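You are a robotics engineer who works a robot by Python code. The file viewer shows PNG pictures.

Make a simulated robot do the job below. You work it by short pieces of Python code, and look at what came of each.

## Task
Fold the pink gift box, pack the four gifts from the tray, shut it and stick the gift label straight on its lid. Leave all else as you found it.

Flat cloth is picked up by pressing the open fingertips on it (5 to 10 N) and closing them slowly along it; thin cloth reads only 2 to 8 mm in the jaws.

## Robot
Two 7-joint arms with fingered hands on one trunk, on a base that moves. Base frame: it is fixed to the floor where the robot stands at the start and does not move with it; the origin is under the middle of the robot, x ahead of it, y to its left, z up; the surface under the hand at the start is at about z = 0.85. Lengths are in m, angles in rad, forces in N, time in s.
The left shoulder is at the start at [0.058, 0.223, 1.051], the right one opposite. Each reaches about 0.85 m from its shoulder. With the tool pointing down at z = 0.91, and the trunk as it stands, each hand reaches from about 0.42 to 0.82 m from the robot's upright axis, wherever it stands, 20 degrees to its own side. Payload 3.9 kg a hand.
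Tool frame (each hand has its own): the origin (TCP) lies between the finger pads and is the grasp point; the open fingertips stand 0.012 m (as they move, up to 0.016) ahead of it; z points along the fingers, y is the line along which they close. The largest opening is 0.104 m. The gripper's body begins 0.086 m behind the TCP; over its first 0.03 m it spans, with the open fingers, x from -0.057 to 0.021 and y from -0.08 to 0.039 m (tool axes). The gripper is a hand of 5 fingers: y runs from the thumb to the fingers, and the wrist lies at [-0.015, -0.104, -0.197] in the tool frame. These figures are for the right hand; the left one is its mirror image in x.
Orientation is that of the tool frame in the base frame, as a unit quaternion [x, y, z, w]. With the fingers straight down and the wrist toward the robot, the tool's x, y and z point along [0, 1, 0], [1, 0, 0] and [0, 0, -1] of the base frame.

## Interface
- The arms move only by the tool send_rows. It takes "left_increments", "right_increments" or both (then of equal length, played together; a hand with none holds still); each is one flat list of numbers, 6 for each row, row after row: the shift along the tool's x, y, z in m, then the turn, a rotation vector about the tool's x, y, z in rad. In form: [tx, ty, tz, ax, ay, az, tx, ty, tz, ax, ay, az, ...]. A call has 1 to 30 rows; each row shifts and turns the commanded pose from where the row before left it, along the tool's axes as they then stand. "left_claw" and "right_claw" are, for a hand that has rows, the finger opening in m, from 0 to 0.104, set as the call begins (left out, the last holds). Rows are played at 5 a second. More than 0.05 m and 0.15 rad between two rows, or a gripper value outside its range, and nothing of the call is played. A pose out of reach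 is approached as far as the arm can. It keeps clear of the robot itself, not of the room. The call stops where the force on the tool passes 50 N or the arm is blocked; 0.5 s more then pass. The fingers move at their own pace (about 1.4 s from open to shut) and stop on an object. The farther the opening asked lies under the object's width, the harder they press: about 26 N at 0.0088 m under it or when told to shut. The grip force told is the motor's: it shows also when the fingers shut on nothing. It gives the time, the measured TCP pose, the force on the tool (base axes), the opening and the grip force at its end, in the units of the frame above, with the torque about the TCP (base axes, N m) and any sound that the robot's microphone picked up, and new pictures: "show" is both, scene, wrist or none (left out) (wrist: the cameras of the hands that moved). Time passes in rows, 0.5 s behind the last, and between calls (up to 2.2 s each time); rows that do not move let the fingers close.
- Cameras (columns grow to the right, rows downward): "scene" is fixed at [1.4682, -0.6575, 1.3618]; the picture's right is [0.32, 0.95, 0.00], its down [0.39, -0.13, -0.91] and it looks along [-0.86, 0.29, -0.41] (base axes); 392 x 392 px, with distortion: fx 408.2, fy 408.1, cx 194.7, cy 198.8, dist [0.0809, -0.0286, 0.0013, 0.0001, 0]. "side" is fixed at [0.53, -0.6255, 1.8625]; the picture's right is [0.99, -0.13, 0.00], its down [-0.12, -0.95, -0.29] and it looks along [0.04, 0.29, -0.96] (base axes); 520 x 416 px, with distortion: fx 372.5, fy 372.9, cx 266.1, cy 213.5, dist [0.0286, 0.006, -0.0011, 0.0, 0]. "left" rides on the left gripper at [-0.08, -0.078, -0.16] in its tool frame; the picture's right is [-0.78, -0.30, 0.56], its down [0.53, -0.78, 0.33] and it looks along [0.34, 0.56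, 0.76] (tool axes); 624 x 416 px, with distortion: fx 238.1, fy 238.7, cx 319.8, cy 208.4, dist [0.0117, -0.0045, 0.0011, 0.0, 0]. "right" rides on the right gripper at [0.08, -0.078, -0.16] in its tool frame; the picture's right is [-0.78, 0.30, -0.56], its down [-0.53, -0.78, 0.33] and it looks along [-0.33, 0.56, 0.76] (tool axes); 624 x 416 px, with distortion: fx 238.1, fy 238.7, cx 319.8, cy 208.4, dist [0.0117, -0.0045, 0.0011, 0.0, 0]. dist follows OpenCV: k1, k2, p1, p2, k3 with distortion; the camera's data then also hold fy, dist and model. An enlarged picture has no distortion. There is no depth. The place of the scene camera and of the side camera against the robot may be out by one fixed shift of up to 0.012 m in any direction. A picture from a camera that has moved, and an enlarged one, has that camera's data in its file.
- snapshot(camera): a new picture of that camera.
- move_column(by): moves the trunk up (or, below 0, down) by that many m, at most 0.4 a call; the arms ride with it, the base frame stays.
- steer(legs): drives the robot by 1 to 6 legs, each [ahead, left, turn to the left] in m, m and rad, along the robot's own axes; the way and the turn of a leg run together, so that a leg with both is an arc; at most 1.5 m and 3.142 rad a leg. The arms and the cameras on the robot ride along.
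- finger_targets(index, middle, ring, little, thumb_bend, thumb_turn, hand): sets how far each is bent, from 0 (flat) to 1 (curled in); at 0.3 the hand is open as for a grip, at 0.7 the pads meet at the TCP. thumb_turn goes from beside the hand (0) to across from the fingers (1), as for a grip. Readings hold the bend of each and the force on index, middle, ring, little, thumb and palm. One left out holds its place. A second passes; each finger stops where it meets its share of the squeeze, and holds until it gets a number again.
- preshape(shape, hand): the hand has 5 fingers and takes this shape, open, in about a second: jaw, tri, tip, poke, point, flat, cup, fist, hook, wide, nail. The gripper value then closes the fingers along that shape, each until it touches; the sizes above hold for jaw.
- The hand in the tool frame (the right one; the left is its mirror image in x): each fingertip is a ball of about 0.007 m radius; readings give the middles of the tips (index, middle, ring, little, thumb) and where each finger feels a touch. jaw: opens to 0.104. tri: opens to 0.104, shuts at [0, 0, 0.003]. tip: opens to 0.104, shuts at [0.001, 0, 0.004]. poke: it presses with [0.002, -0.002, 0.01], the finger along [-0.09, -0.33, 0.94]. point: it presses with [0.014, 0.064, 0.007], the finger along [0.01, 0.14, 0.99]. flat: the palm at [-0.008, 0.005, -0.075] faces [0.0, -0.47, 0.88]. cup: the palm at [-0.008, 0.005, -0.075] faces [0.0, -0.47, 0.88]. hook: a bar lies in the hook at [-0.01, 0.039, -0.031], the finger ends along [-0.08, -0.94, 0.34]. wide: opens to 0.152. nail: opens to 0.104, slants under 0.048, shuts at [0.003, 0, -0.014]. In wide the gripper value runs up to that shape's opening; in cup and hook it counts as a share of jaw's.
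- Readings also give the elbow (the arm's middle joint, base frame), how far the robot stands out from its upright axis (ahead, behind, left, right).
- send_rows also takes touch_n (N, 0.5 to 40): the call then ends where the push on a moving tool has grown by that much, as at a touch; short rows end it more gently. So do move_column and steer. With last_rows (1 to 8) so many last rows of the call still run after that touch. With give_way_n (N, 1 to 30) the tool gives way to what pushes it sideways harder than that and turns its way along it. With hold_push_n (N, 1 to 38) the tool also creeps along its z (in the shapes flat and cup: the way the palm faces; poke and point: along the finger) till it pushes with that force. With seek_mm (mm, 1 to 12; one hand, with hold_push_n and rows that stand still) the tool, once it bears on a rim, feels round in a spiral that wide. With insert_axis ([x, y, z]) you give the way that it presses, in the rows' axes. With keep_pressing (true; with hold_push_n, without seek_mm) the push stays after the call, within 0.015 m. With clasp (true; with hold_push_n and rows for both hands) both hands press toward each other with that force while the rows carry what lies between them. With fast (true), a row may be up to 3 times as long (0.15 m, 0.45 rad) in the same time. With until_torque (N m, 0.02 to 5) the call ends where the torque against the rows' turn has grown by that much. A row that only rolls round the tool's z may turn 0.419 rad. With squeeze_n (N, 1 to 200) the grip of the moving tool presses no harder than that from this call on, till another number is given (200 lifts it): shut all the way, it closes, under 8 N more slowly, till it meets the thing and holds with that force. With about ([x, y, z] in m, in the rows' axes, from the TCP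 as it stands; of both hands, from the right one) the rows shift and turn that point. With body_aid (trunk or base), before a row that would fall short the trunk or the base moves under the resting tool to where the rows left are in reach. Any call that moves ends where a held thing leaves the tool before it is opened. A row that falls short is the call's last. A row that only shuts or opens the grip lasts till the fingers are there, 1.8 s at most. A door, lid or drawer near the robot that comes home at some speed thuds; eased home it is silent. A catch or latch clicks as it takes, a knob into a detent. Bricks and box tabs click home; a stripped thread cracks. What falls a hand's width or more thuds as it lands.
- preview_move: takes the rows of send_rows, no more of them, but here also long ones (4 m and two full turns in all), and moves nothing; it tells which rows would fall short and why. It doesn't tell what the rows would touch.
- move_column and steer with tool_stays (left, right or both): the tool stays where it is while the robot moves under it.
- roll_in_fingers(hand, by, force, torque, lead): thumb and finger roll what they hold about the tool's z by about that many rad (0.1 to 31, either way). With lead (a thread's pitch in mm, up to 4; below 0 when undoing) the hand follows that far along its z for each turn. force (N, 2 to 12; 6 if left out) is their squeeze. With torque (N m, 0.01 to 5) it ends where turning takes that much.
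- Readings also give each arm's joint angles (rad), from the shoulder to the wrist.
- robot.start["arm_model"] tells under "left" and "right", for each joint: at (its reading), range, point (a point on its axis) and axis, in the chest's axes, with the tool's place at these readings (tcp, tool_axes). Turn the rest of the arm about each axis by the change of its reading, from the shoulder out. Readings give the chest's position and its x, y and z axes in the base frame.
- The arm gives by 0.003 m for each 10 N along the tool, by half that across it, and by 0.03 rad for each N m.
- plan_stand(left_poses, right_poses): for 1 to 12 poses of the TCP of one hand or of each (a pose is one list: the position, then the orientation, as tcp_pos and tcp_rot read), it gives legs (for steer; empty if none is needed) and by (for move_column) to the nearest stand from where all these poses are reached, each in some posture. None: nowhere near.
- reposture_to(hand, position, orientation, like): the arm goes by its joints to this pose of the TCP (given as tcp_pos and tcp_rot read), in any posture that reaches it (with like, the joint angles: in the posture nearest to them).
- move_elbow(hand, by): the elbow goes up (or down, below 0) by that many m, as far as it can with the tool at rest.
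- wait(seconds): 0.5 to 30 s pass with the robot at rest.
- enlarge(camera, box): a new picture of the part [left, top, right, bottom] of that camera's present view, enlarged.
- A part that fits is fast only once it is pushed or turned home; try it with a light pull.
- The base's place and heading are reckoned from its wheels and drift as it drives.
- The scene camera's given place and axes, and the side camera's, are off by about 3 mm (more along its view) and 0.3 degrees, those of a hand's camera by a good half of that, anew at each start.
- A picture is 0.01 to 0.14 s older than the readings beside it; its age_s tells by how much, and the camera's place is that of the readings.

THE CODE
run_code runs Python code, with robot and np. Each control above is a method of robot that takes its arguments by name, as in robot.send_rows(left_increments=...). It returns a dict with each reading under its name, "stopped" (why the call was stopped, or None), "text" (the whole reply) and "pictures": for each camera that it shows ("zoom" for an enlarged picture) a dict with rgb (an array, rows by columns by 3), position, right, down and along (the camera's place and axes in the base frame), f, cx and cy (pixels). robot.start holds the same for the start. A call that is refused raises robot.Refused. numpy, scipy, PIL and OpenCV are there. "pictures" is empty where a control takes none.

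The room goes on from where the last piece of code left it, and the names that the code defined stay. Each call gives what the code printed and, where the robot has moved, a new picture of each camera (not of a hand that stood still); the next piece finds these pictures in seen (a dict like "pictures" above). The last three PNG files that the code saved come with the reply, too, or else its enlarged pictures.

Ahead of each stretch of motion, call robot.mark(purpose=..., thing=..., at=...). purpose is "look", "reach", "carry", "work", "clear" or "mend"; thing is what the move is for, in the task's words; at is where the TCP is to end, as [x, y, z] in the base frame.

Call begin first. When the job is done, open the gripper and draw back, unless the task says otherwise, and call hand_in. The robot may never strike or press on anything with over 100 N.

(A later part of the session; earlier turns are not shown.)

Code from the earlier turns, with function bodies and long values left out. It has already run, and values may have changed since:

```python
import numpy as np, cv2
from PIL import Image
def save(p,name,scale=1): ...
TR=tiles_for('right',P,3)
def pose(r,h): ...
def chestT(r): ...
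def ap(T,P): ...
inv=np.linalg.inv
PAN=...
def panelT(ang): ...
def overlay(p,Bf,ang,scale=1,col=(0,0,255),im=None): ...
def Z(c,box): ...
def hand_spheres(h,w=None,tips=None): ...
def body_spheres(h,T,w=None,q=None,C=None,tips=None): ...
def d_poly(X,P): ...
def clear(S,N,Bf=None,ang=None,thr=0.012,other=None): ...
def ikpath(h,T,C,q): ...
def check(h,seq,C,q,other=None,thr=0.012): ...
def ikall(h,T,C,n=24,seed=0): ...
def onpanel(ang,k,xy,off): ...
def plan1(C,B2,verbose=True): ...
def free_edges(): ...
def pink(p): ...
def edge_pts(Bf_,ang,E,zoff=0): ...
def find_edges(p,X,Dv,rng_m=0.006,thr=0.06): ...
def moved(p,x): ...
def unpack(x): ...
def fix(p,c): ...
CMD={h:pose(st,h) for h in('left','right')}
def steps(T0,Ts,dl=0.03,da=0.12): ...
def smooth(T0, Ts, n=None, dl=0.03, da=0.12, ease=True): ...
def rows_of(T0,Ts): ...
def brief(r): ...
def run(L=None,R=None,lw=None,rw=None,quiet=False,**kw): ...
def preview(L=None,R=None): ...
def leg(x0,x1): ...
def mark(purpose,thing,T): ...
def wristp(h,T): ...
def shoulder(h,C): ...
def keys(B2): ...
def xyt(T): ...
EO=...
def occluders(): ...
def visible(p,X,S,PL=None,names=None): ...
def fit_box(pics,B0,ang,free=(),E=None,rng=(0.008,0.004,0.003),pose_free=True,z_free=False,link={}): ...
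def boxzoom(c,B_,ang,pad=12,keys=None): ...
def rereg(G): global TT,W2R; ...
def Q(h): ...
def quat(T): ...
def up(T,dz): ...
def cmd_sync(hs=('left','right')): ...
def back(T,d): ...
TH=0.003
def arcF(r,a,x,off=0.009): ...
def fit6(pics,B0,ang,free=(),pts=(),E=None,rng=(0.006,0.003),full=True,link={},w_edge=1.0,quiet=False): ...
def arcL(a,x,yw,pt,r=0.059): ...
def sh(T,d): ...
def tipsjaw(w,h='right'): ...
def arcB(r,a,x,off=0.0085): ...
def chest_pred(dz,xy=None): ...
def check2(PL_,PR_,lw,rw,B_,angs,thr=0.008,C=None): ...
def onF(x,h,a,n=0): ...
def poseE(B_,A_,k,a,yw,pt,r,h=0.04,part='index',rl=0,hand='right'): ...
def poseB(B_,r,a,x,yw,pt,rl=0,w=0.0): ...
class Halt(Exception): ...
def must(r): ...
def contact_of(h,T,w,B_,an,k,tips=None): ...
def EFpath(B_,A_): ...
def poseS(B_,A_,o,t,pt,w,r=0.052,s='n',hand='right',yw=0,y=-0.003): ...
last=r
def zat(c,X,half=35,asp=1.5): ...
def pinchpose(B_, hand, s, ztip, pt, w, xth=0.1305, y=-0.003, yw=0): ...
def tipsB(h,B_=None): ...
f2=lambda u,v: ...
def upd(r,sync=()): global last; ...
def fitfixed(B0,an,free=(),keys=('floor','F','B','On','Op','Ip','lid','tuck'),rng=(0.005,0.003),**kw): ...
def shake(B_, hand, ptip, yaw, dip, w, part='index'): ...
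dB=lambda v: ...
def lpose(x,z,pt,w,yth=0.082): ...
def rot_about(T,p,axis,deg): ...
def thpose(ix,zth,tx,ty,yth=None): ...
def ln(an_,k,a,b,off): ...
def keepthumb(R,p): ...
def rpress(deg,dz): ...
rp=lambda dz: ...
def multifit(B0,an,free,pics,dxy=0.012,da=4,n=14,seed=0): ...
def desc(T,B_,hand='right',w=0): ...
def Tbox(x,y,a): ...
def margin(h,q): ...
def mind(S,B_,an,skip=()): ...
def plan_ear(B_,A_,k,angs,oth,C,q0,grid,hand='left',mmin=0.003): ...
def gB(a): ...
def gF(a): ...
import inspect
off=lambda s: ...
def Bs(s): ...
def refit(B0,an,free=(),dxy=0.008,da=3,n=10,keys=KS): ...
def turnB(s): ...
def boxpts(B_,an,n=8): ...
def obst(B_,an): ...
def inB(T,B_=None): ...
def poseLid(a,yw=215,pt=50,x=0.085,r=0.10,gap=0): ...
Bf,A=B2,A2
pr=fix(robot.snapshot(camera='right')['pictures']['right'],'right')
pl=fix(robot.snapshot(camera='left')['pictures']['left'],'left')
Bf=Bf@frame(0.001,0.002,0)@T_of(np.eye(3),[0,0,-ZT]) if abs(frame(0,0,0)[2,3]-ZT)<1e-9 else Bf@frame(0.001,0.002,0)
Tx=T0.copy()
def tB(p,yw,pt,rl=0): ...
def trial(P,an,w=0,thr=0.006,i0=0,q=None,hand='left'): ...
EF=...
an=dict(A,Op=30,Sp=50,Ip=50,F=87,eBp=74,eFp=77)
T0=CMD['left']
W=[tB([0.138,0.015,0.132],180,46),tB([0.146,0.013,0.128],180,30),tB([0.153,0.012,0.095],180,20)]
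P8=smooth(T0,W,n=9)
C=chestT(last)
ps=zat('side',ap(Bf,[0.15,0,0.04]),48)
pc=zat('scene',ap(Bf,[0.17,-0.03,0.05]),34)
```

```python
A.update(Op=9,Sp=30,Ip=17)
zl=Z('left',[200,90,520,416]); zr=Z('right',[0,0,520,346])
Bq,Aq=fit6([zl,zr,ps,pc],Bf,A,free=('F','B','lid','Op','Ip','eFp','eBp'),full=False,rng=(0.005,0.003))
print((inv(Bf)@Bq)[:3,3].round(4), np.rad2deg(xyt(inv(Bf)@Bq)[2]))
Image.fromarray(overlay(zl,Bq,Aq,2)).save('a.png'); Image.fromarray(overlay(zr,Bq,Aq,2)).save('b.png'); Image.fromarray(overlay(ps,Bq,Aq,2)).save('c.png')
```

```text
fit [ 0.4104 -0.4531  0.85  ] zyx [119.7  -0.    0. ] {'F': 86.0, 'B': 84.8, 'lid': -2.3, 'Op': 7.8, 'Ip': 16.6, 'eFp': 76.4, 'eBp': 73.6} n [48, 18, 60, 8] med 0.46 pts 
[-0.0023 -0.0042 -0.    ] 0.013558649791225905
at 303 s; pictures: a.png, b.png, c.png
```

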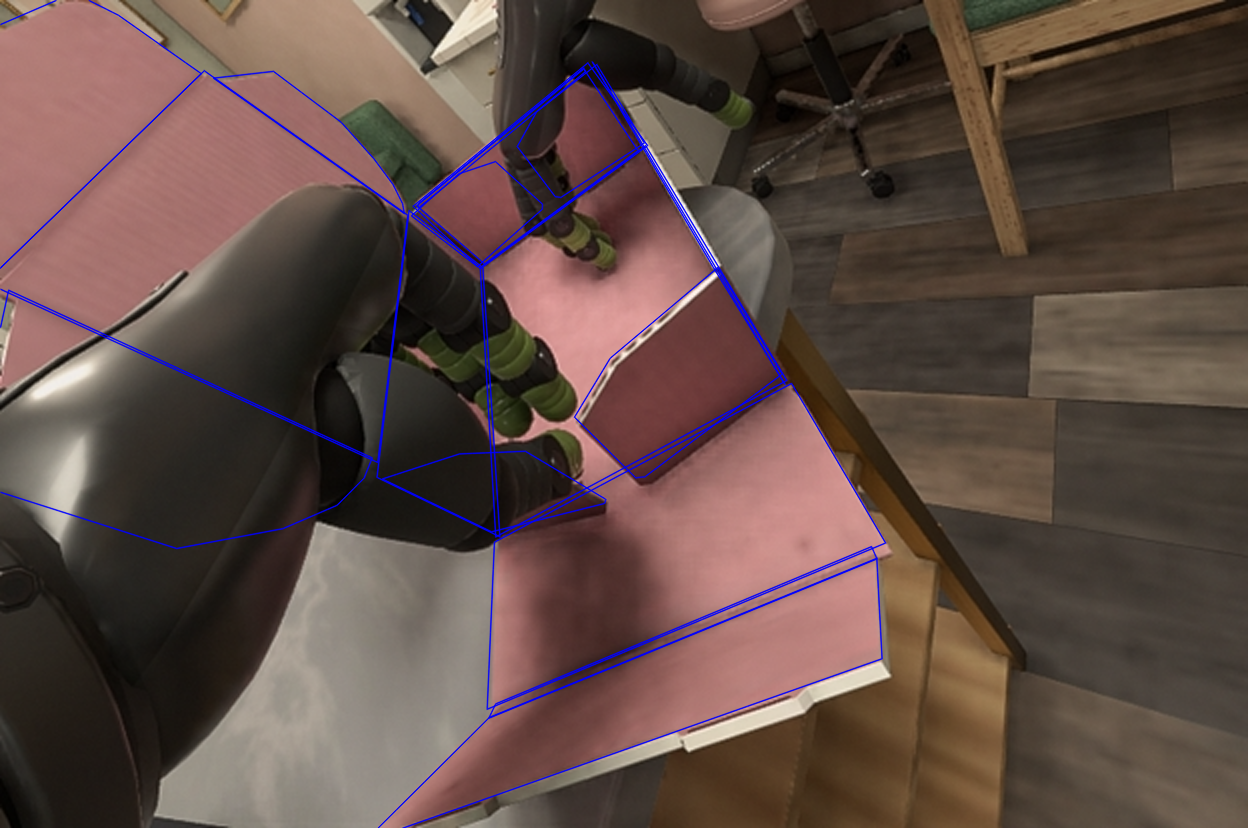

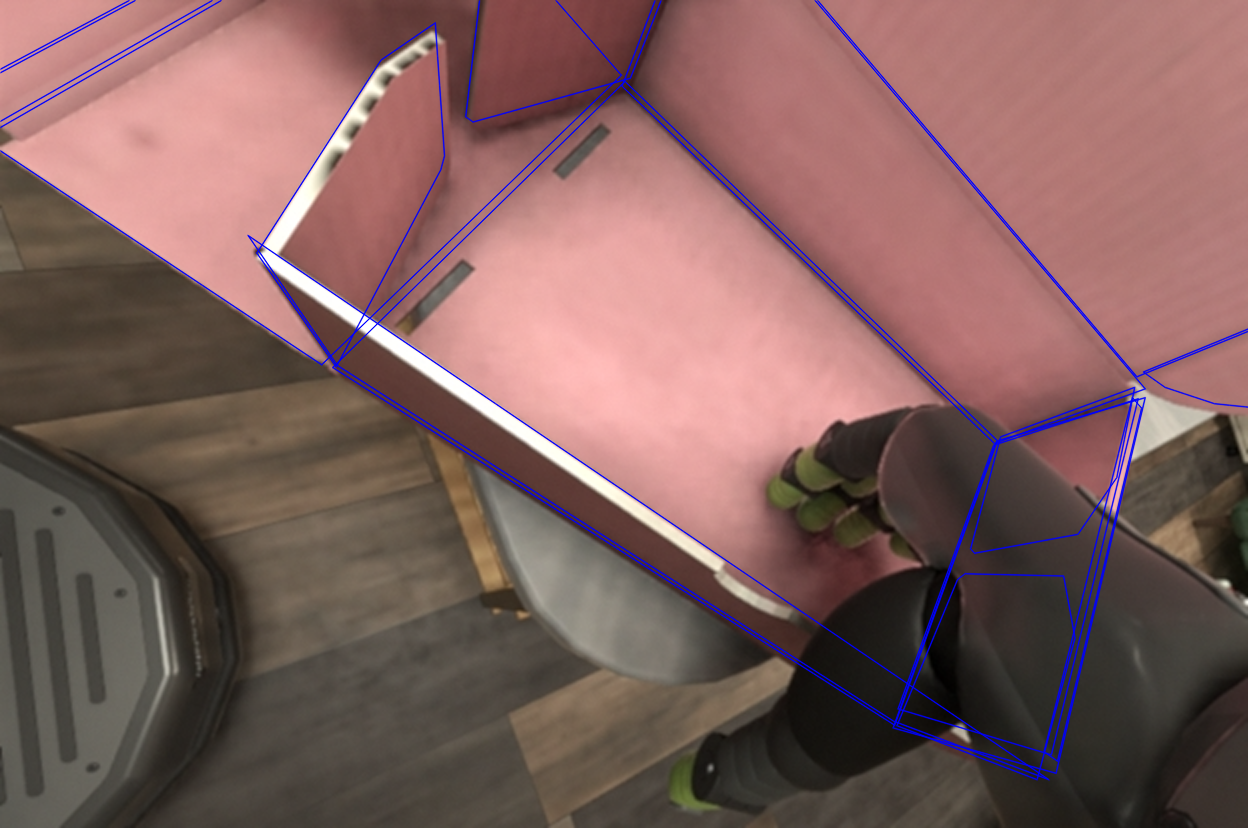

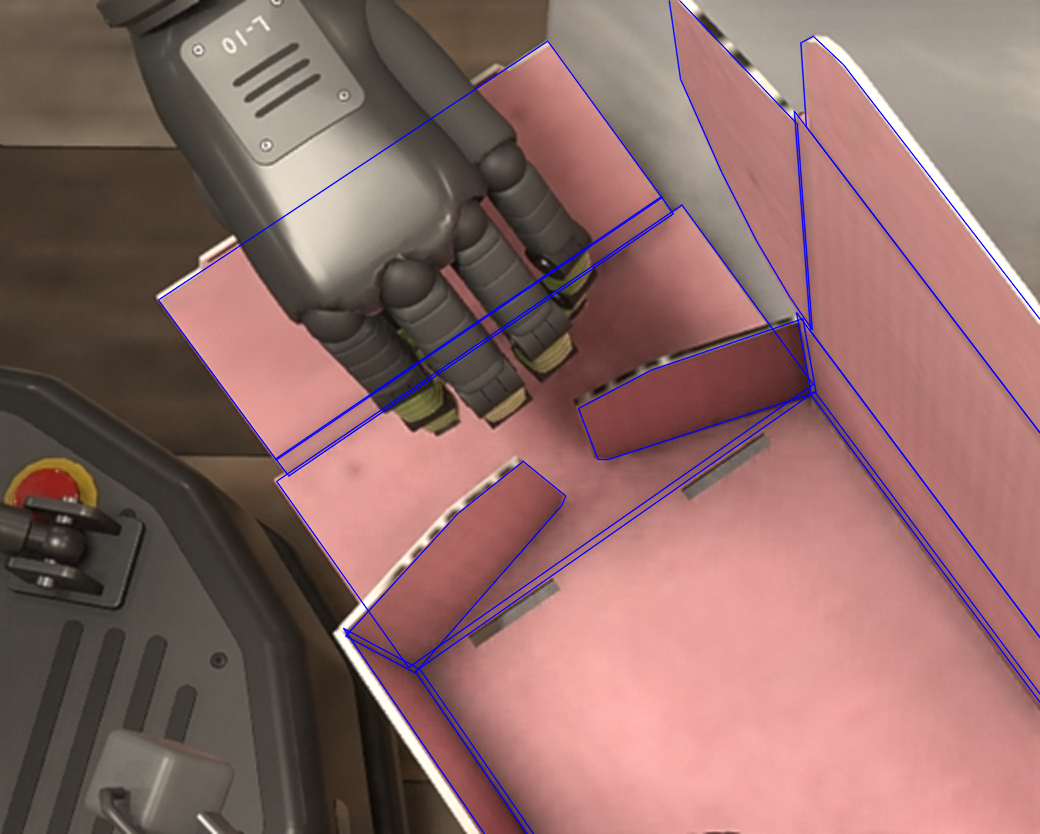

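```python
Bf,A=Bq,Aq
def gapto(h,T,w,an,k,B_=None,tips=None):
    B_=Bf if B_ is None else B_
    S,N=hand_spheres(h,w,tips); Tk=B_@panelT(an)[k]; P=ap(Tk,np.c_[np.array(PAN[k][3]),np.full(len(PAN[k][3]),-TH/2)]); d=d_poly(ap(T,S[:,:3]),P)-S[:,3]-TH/2
    return d.min(),N[d.argmin()]
def earang(T,k,an,w=0,h='left'):
    # angle that the hand at T forces on the ear
    for a in np.arange(175,60,-0.5):
        if gapto(h,T,w,dict(an,**{k:a}),k)[0]<0: return a,contact_of(h,T,w,Bf,dict(an,**{k:a}),k)
    return None
C=chestT(last); oth=body_spheres('right',pose(last,'right'),None,Q('right'),C,tips=last['right_fingertips'])
for p in ([0.156,-0.012,0.034],[0.11,-0.012,0.033],[0.085,-0.012,0.033],[0.078,-0.012,0.033],[0.074,-0.012,0.033],[0.078,-0.015,0.033]):
    T=tB(p,180,22); print(p,earang(T,'eBp',A),clear(*body_spheres('left',T,0),Bf,dict(A,eBp=170),0.012,oth))
for p in ([0.156,0.040,0.034],[0.11,0.040,0.033],[0.085,0.040,0.033],[0.078,0.040,0.033],[0.074,0.040,0.033],[0.078,0.037,0.033]):
    T=tB(p,180,22); print(p,earang(T,'eFp',A),clear(*body_spheres('left',T,0),Bf,dict(A,eFp=170,eBp=85),0.012,oth))
print('earlier front',earang(EF[-1][0],'eFp',dict(A,F=91)),'earlier back',earang(Tx,'eBp',A))
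```

```text
[0.156, -0.012, 0.034] (np.float64(72.0), ('middle', [0.184, -0.143])) ['index-eFp 11']
[0.11, -0.012, 0.033] (np.float64(127.0), ('ring', [0.163, -0.145])) ['thumb-eFp 9']
[0.085, -0.012, 0.033] (np.float64(152.5), ('little', [0.158, -0.131])) ['thumb-eFp 12', 'little-eBp 12']
[0.078, -0.012, 0.033] (np.float64(156.5), ('little', [0.164, -0.131])) ['little-eBp 11']
[0.074, -0.012, 0.033] (np.float64(158.0), ('little', [0.167, -0.131])) ['little-eBp 10']
[0.078, -0.015, 0.033] (np.float64(159.5), ('little', [0.162, -0.132])) ['little-eBp 8']
[0.156, 0.04, 0.034] (np.float64(73.5), ('ring', [0.191, 0.132])) []
[0.11, 0.04, 0.033] (np.float64(130.5), ('index', [0.15, 0.144])) ['little-eBp 6']
[0.085, 0.04, 0.033] (np.float64(152.0), ('index', [0.166, 0.144])) []
[0.078, 0.04, 0.033] (np.float64(155.0), ('index', [0.172, 0.144])) []
[0.074, 0.04, 0.033] (np.float64(156.5), ('index', [0.175, 0.144])) []
[0.078, 0.037, 0.033] (np.float64(152.0), ('index', [0.174, 0.144])) []
earlier front (np.float64(149.5), ('index', [0.151, 0.147])) earlier back (np.float64(139.5), ('littleTip', [0.162, -0.127]))
at 303 s; pictures: none, as the robot has not moved
```

```python
Eb=tB([0.084,-0.0100,0.033],180,22); print(earang(Eb,'eBp',A))
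Pa=smooth(CMD['left'],[tB([0.160,-0.006,0.060],180,21),tB([0.150,-0.012,0.036],180,22),tB([0.11,-0.011,0.033],180,22),Eb],n=10)
Pb=smooth(Eb,[tB([0.125,-0.011,0.033],180,22),tB([0.156,0.0,0.034],180,22),tB([0.156,0.036,0.034],180,22)],n=8)
trial(Pa+Pb,dict(A,eBp=170),thr=0.004)
mark('mend','pink gift box (bend the ears farther in)',Eb)
r=must(run(L=Pa+[Eb]*6+Pb))
zl=Z('left',[200,90,520,416]); zr=Z('right',[0,0,520,346]); ps=zat('side',ap(Bf,[0.15,0,0.04]),48)
best=None
Bq,Aq=fit6([zl,zr,ps],Bf,dict(A,eBp=83),free=('F','B','lid','Op','Ip','eFp','eBp'),full=False,rng=(0.006,0.003))
Image.fromarray(overlay(zr,Bq,Aq,2)).save('b.png'); Image.fromarray(overlay(ps,Bq,Aq,2)).save('c.png')
```

```text
(np.float64(151.0), ('little', [0.16, -0.131]))
q4max 2.26 [(13, ['index-eFp 1'], 0), (17, ['ring-eFp 3'], 0)]
t 308.5 stopped=None
 l p[ 0.3044 -0.3355  0.8834] err 2.6mm/0.4deg F[-0.4, 0.1, -0.4] w0.0000 g15.3 ff[0.0, 0.0, 0.0, 0.1, 0.1, 0.0] q[ 1.4  1.  -1.4  2.2  0.8 -0.7  0.7]
 r p[ 0.359  -0.5112  0.8758] err 1.9mm/0.6deg F[-3.8, -2.3, 23.2] w0.0889 g0.0 ff[0.0, 23.3, 0.1, 0.0, 0.0, 0.1] q[ 1.3  0.3 -0.9  1.4  1.1 -1.6 -0. ]
   >> left joints allow a turn about the tool's z of: [0.349, -2.094]
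fit [ 0.4094 -0.4542  0.85  ] zyx [119.5  -0.    0. ] {'F': 86.4, 'B': 84.4, 'lid': -2.0, 'Op': 8.2, 'Ip': 16.3, 'eFp': 77.5, 'eBp': 83.9} n [36, 21, 56] med 0.31 pts
at 308 s; pictures: scene, left, side, b.png, c.png
```

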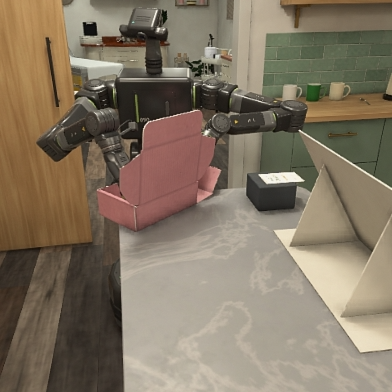

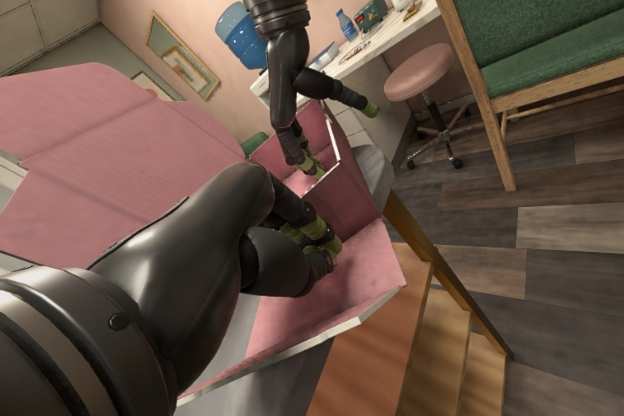

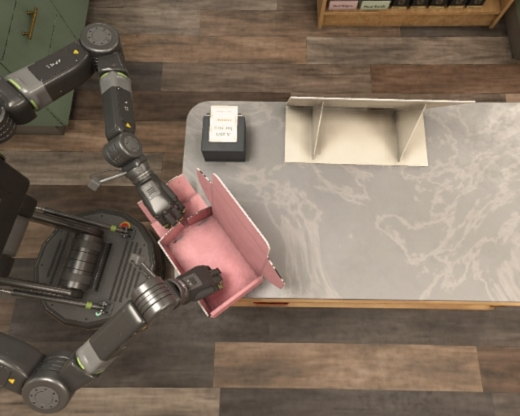

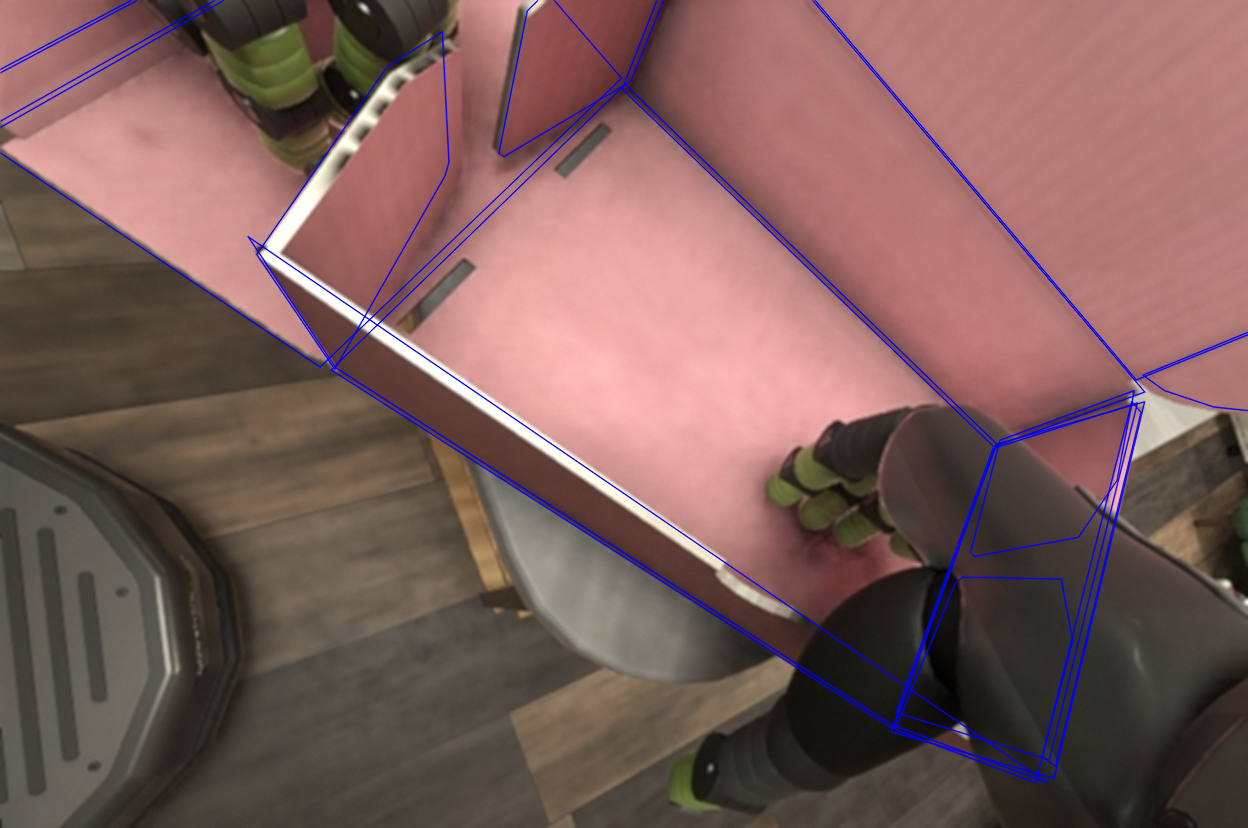

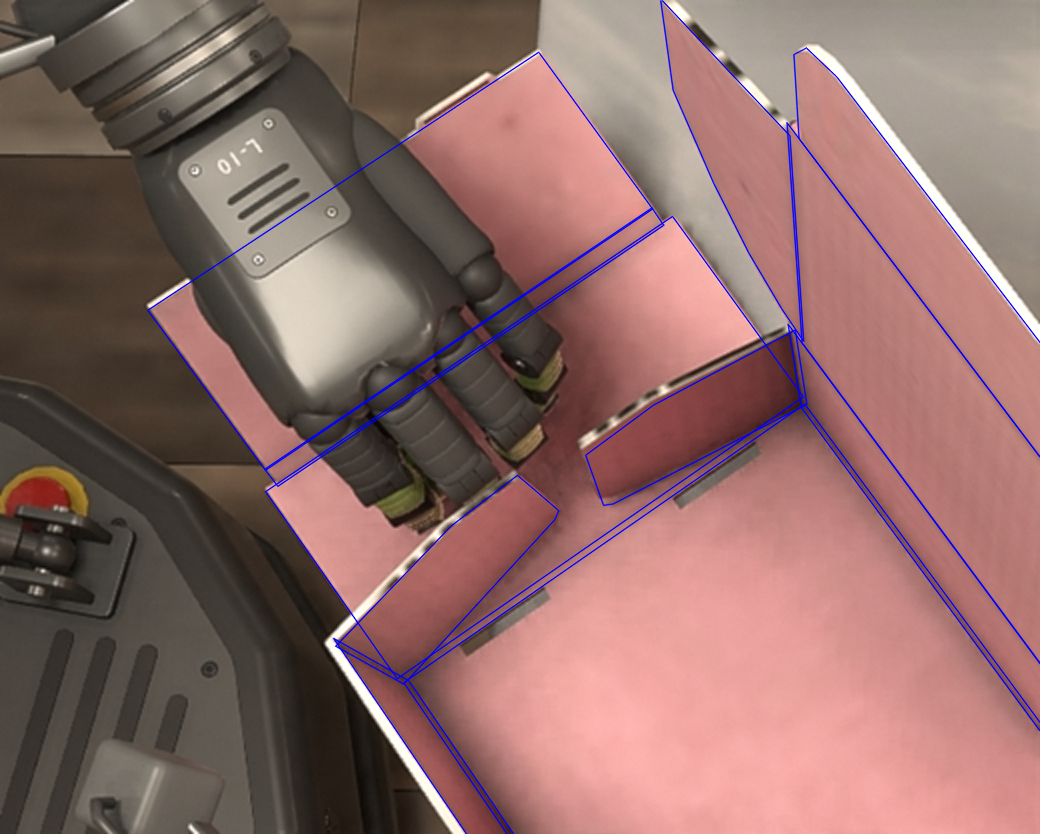

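```python
A.update(eBp=84,eFp=77,F=86,B=84.5)
Ef=tB([0.078,0.0405,0.033],180,22); print(earang(Ef,'eFp',A))
Pa=smooth(CMD['left'],[tB([0.11,0.039,0.033],180,22),Ef],n=6)
Pb=smooth(Ef,[tB([0.135,0.037,0.042],180,23),tB([0.170,0.030,0.098],180,32),tB([0.235,0.022,0.125],180,46)],n=10)
trial(Pa+Pb,dict(A,eFp=170),thr=0.005)
mark('mend','pink gift box (bend the ears farther in)',Ef)
r=must(run(L=Pa+[Ef]*6+Pb))
zl=Z('left',[200,90,520,416]); zr=Z('right',[0,0,520,346]); ps=zat('side',ap(Bf,[0.15,0,0.04]),48)
Bq,Aq=fit6([zl,zr,ps],Bf,dict(A,eFp=84),free=('F','B','lid','Op','Ip','eFp','eBp'),full=False,rng=(0.006,0.003))
Image.fromarray(overlay(zr,Bq,Aq,2)).save('b.png'); Image.fromarray(overlay(ps,Bq,Aq,2)).save('c.png')
```

```text
(np.float64(155.5), ('index', [0.172, 0.144]))
q4max 2.48 [(1, ['little-eBp -2'], 0), (2, ['little-eBp 1'], 0), (7, ['little-eBp 2'], 0), (8, ['little-eBp -0'], 0)]
t 313.5 stopped=None
 l p[ 0.2776 -0.2586  0.9751] err 2.9mm/0.7deg F[0.1, 0.2, -0.1] w0.0000 g15.1 ff[0.0, 0.1, 0.1, 0.0, 0.0, 0.0] q[ 1.1  1.5 -1.1  2.5  0.1 -0.2  1.4]
 r p[ 0.3591 -0.5127  0.8757] err 1.6mm/0.6deg F[-1.7, -2.8, 24.1] w0.0905 g0.1 ff[0.1, 23.5, 0.0, 0.0, 0.1, 0.0] q[ 1.3  0.3 -0.9  1.4  1.1 -1.6 -0. ]
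   >> left joints allow a turn about the tool's z of: [0.0, 0.0]
fit [ 0.4126 -0.4535  0.85  ] zyx [120.1  -0.    0. ] {'F': 85.3, 'B': 85.3, 'lid': -2.5, 'Op': 6.0, 'Ip': 16.4, 'eFp': 83.2, 'eBp': 70.4} n [47, 21, 66] med 0.60 pts
at 313 s; pictures: scene, left, side, b.png, c.png
```

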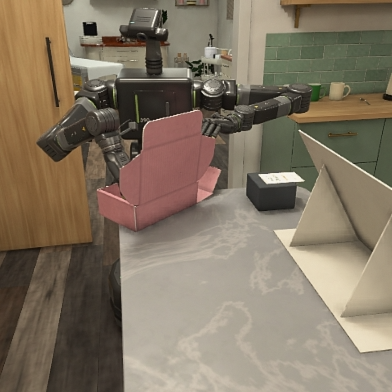

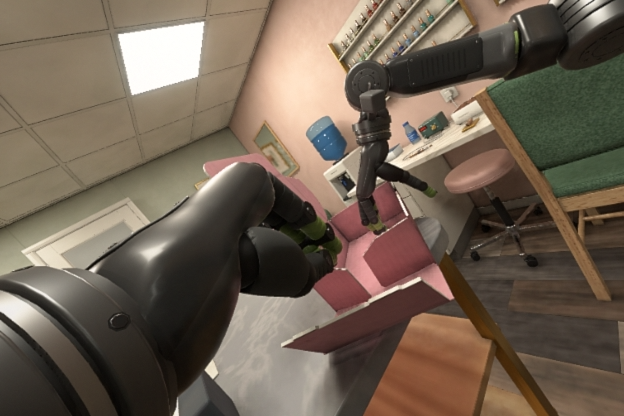

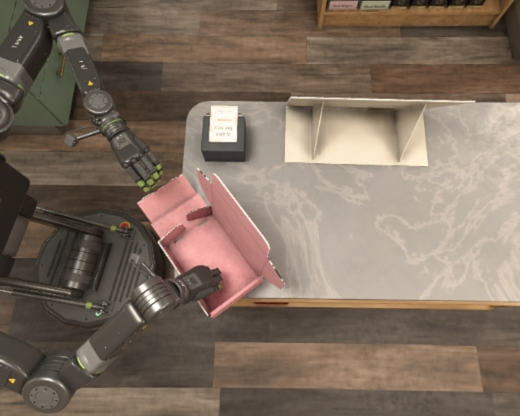

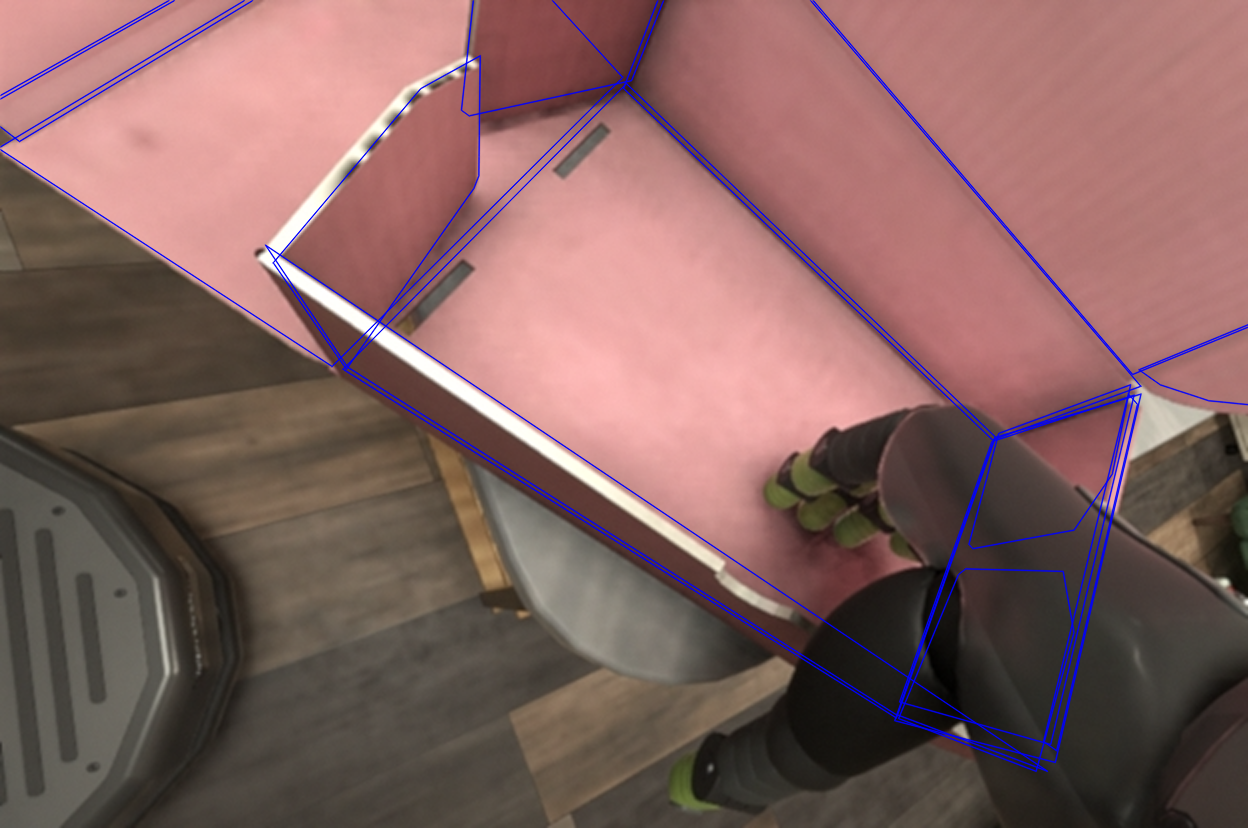

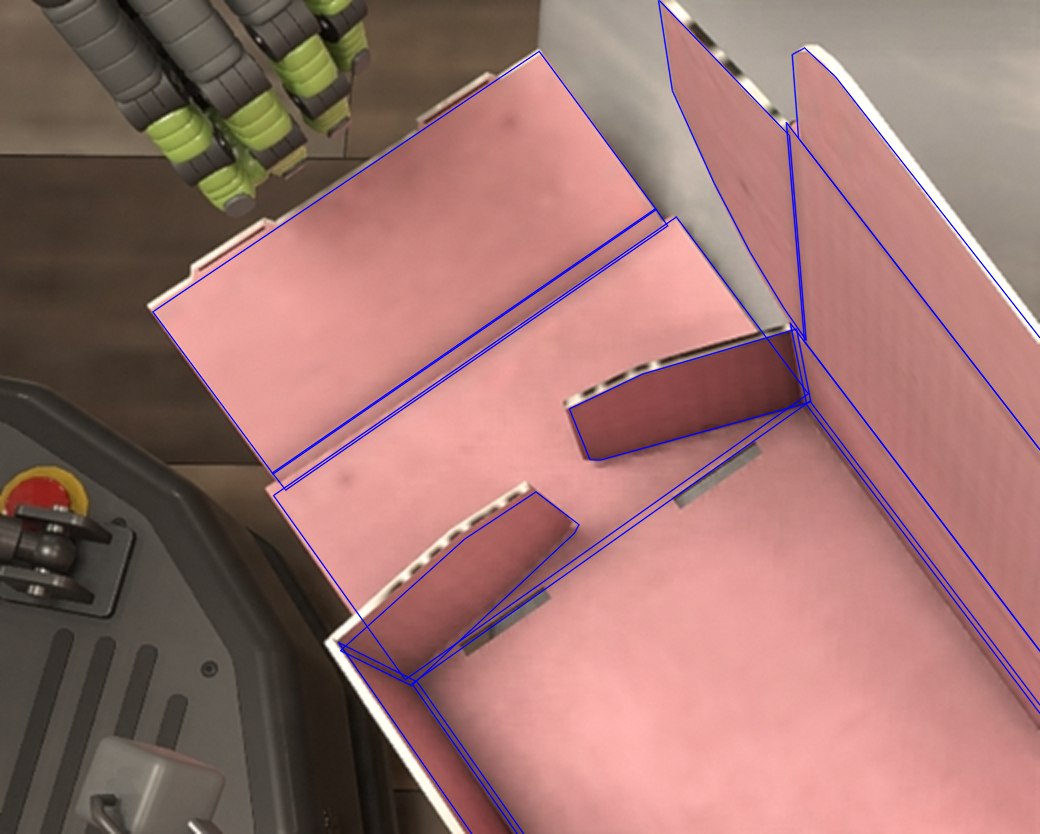

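```python
A.update(eBp=70.5,eFp=83,F=85.5,B=85,Op=7,Ip=16.5)
En=tB([0.131,-0.016,0.052],180,38); print(earang(En,'eBp',A))
Pa=smooth(CMD['left'],[tB([0.185,-0.006,0.098],180,40),tB([0.158,-0.016,0.060],180,38),En],n=8)
Pb=smooth(En,[tB([0.165,-0.012,0.070],180,39),tB([0.215,0.002,0.112],180,46),tB([0.255,0.008,0.105],180,54)],n=7)
C=chestT(last)
trial(Pa+Pb,dict(A,eBp=170),thr=0.007); trial(Pa,A,thr=0.002)
r=preview(L=Pa+Pb)
```

```text
(np.float64(89.0), ('indexTip', [0.189, -0.121]))
q4max 2.44 []
q4max 2.44 [(6, ['indexTip-eBp -5'], 0), (7, ['thumb-eBp -8'], 0)]
every row is in reach
at 313 s; pictures: scene, side
```

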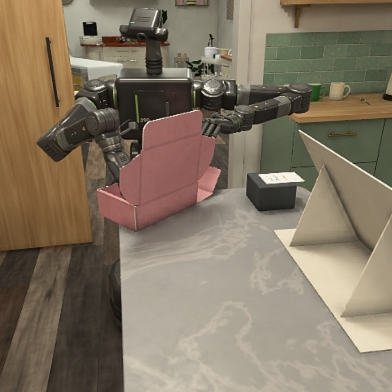

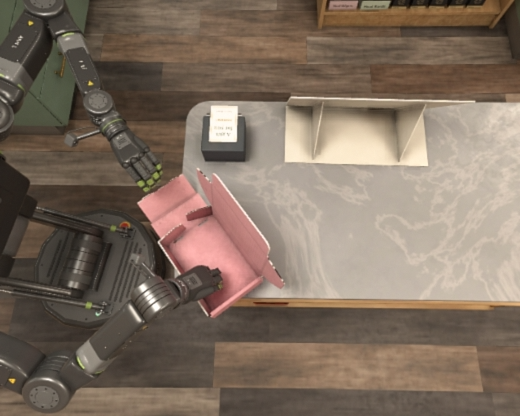

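```python
En=tB([0.121,-0.018,0.052],180,37); print(earang(En,'eBp',A))
Pa=smooth(CMD['left'],[tB([0.185,-0.006,0.098],180,40),tB([0.156,-0.017,0.060],180,37),En],n=8)
Pb=smooth(En,[tB([0.165,-0.014,0.072],180,39),tB([0.215,0.002,0.114],180,46),tB([0.258,0.008,0.108],180,54)],n=7)
def trial(P,an,w=0,thr=0.006,i0=0,q=None,hand='left',B_=None):
    global TR
    q=Q(hand) if q is None else q; out=[]; qm=0; B_=Bf if B_ is None else B_
    for i,T in enumerate(P):
        q,e,_=ikpath(hand,T,C,q); c=clear(*body_spheres(hand,T,w(i) if callable(w) else w,q,C),B_(i) if callable(B_) else B_,an(i) if callable(an) else an,thr,oth); qm=max(qm,q[3])
        if i>=i0 and (c or e>0.002): out.append((i,c,round(e*1000)))
    print('q4max %.2f'%qm,out); TR=out; return q
trial(Pa+Pb,dict(A,eBp=170),thr=0.005)
if not TR:
    mark('mend','pink gift box (back ear in again)',En)
    r=must(run(L=Pa+[En]+Pb))
    zl=Z('left',[200,90,520,416]); zr=Z('right',[0,0,520,346]); ps=zat('side',ap(Bf,[0.15,0,0.04]),48)
    Bq,Aq=fit6([zl,zr,ps],Bf,dict(A,eBp=83),free=('F','B','lid','Op','Ip','eFp','eBp'),full=False,rng=(0.006,0.003))
    Image.fromarray(overlay(ps,Bq,Aq,2)).save('c.png')
```

```text
(np.float64(101.5), ('ring', [0.152, -0.14]))
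q4max 2.43 []
t 318.5 stopped=None
 l p[ 0.2791 -0.2327  0.9567] err 3.6mm/0.4deg F[-0.3, -0.1, -0.6] w0.0000 g15.6 ff[0.1, 0.1, 0.0, 0.0, 0.1, 0.0] q[-0.3  1.3  0.2  2.4 -0.8  0.   2. ]
 r p[ 0.3592 -0.5127  0.8754] err 1.3mm/0.6deg F[-2.0, -1.9, 22.6] w0.0891 g0.0 ff[0.0, 22.7, 0.1, 0.0, 0.1, 0.0] q[ 1.3  0.3 -0.9  1.4  1.1 -1.6 -0. ]
   >> left joints allow a turn about the tool's z of: [3.665, -0.175]
fit [ 0.4106 -0.453   0.85  ] zyx [119.8  -0.    0. ] {'F': 86.3, 'B': 84.6, 'lid': -1.8, 'Op': 6.7, 'Ip': 18.0, 'eFp': 84.2, 'eBp': 83.9} n [69, 25, 64] med 0.59 pts
at 318 s; pictures: scene, left, side, c.png
```

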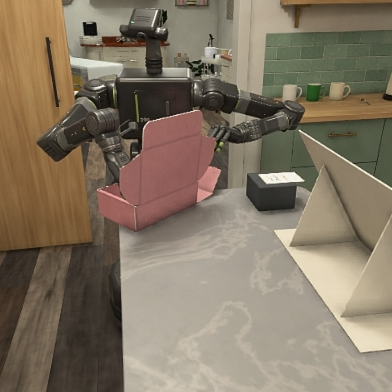

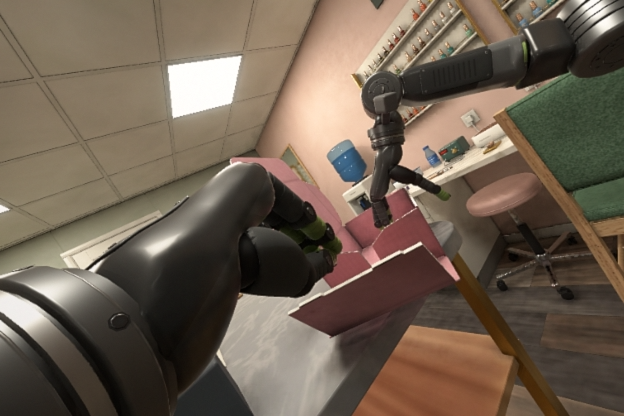

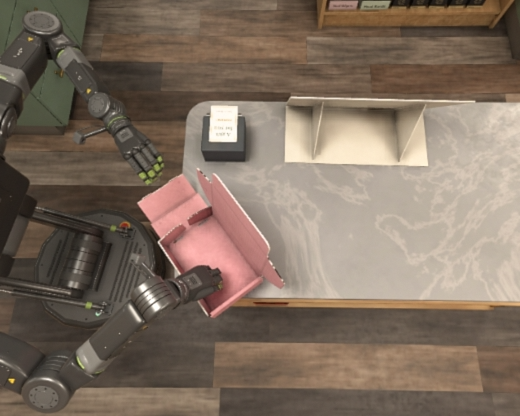

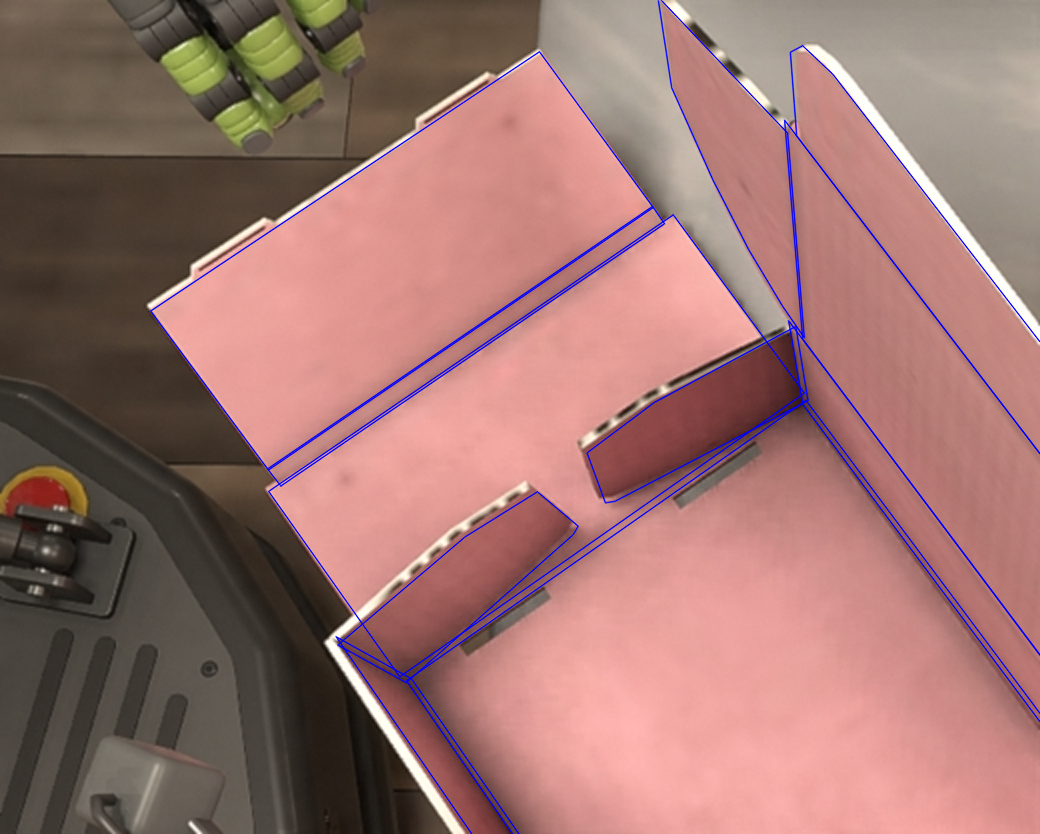

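```python
Bf,A=Bq,Aq
C=chestT(last); oth=body_spheres('right',pose(last,'right'),None,Q('right'),C,tips=last['right_fingertips'])
SK2=[(7,48,68,0.038),(28,48,63,0.038),(50,48,57,0.041),(72,48,51,0.046),(91,50,45,0.051),(92,68,38,0.052),(91,90,31,0.052)]
SP=[poseS(Bf,A,o,t,pt,0.066,r=r_,s='p',hand='left',y=0.008) for (o,t,pt,r_) in SK2]
for T,w,an in SP: print(inB(T),contact_of('left',T,w,Bf,an,'Ip'))
S0=SP[0][0]; s0=(inv(Bf)@S0)[:3,3]
S0g=S0.copy(); S0g[:3,3]+=dB([0.008,0,-0.005])
W=[tB([0.296,0.012,0.060],180,62),tB([s0[0]+0.030,s0[1],s0[2]],180,67),S0g]
P6=smooth(CMD['left'],W,n=8)
q=trial(P6,A,w=lambda i:min(0.066,0.015*(i+1)),thr=0.006)
q,_=check('left',[(T,w,Bf,an) for T,w,an in SP],C,q,oth,0.010)
P7=smooth(S0g,[T for T,_,_ in SP[:4]],n=11)
r=preview(L=P6+P7)
```

```text
([0.2463, 0.019, 0.0042], 'yaw 180', 'pitch 68') ('middleTip', [0.238, 0.008])
([0.2283, 0.019, 0.0424], 'yaw 180', 'pitch 63') ('middleTip', [0.238, 0.008])
([0.1968, 0.019, 0.0752], 'yaw 180', 'pitch 57') ('middleTip', [0.241, 0.008])
([0.1541, 0.019, 0.0944], 'yaw 180', 'pitch 51') ('middleTip', [0.246, 0.008])
([0.1116, 0.019, 0.0952], 'yaw 180', 'pitch 45') ('middleTip', [0.251, 0.008])
([0.1004, 0.019, 0.0857], 'yaw 180', 'pitch 38') ('middleTip', [0.252, 0.008])
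([0.0969, 0.019, 0.0711], 'yaw 180', 'pitch 31') ('middleTip', [0.252, 0.008])
q4max 2.42 []
l ok [-0.2  0.5  0.1  2.1 -0.8  0.5  1.4] elz 0.80 ['middleTip-Ip 0']
l ok [-0.1  0.8 -0.1  2.3 -0.9  0.2  1.6] elz 0.85 ['middleTip-Ip 0']
l ok [ 0.3  1.2 -0.6  2.3 -0.8 -0.2  1.8] elz 0.94 ['middleTip-Ip 0']
l ok [ 1.   1.2 -1.2  2.3 -0.2 -0.3  1.5] elz 1.00 ['middleTip-Ip 0']
l ok [ 1.4  1.  -1.4  2.2  0.1 -0.4  1.3] elz 1.02 ['middleTip-Ip 0']
l ok [ 1.5  1.  -1.6  2.1  0.3 -0.5  1.2] elz 1.05 ['thumbTip-eFp 6', 'thumbTip-Op 5', 'middleTip-Ip 0']
l ok [ 1.7  0.9 -1.7  2.1  0.5 -0.5  1. ] elz 1.07 ['thumbTip-eFp 5', 'thumbTip-Op 3', 'middleTip-Ip 0']
every row is in reach
at 318 s; pictures: scene, side
```

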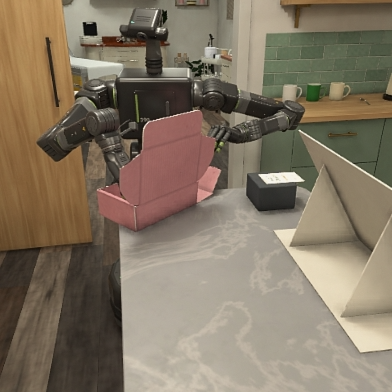

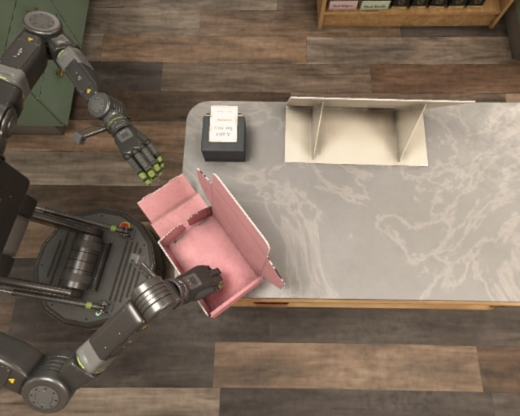

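```python
mark('work','pink gift box (raise the side wall)',P7[-1])
r=must(run(L=P6+P7,lw=0.066))
print(np.round(tipsB('left'),4))
an=dict(SP[3][2],eFp=86,eBp=86)
ps=zat('side',ap(Bf,[0.13,0,0.05]),42); Image.fromarray(overlay(ps,Bf,an,2)).save('a.png')
pc=zat('scene',ap(Bf,[0.15,-0.03,0.05]),30); Image.fromarray(overlay(pc,Bf,an,2)).save('b.png')
zr=Z('right',[0,0,420,280]); Image.fromarray(overlay(zr,Bf,an,2)).save('c.png')
```

```text
t 322.7 stopped=None
 l p[ 0.3191 -0.3279  0.9449] err 1.7mm/0.5deg F[-1.4, 3.6, 1.6] w0.0684 g0.2 ff[0.1, 0.0, 0.1, 0.0, 3.7, 0.0] q[ 1.1  1.2 -1.2  2.3 -0.3 -0.3  1.5]
 r p[ 0.3595 -0.5125  0.8756] err 1.2mm/0.5deg F[-1.5, -2.2, 22.6] w0.0895 g0.0 ff[0.0, 22.8, 0.0, 0.0, 0.1, 0.1] q[ 1.3  0.3 -0.9  1.4  1.1 -1.6 -0. ]
   >> left joints allow a turn about the tool's z of: [4.887, -2.269]
[[ 0.1254  0.0244  0.1233]
 [ 0.1261  0.0072  0.1238]
 [ 0.1283 -0.0096  0.1252]
 [ 0.1356 -0.0244  0.1359]
 [ 0.1786  0.0178  0.0598]]
at 323 s; pictures: scene, left, side, a.png, b.png, c.png
```

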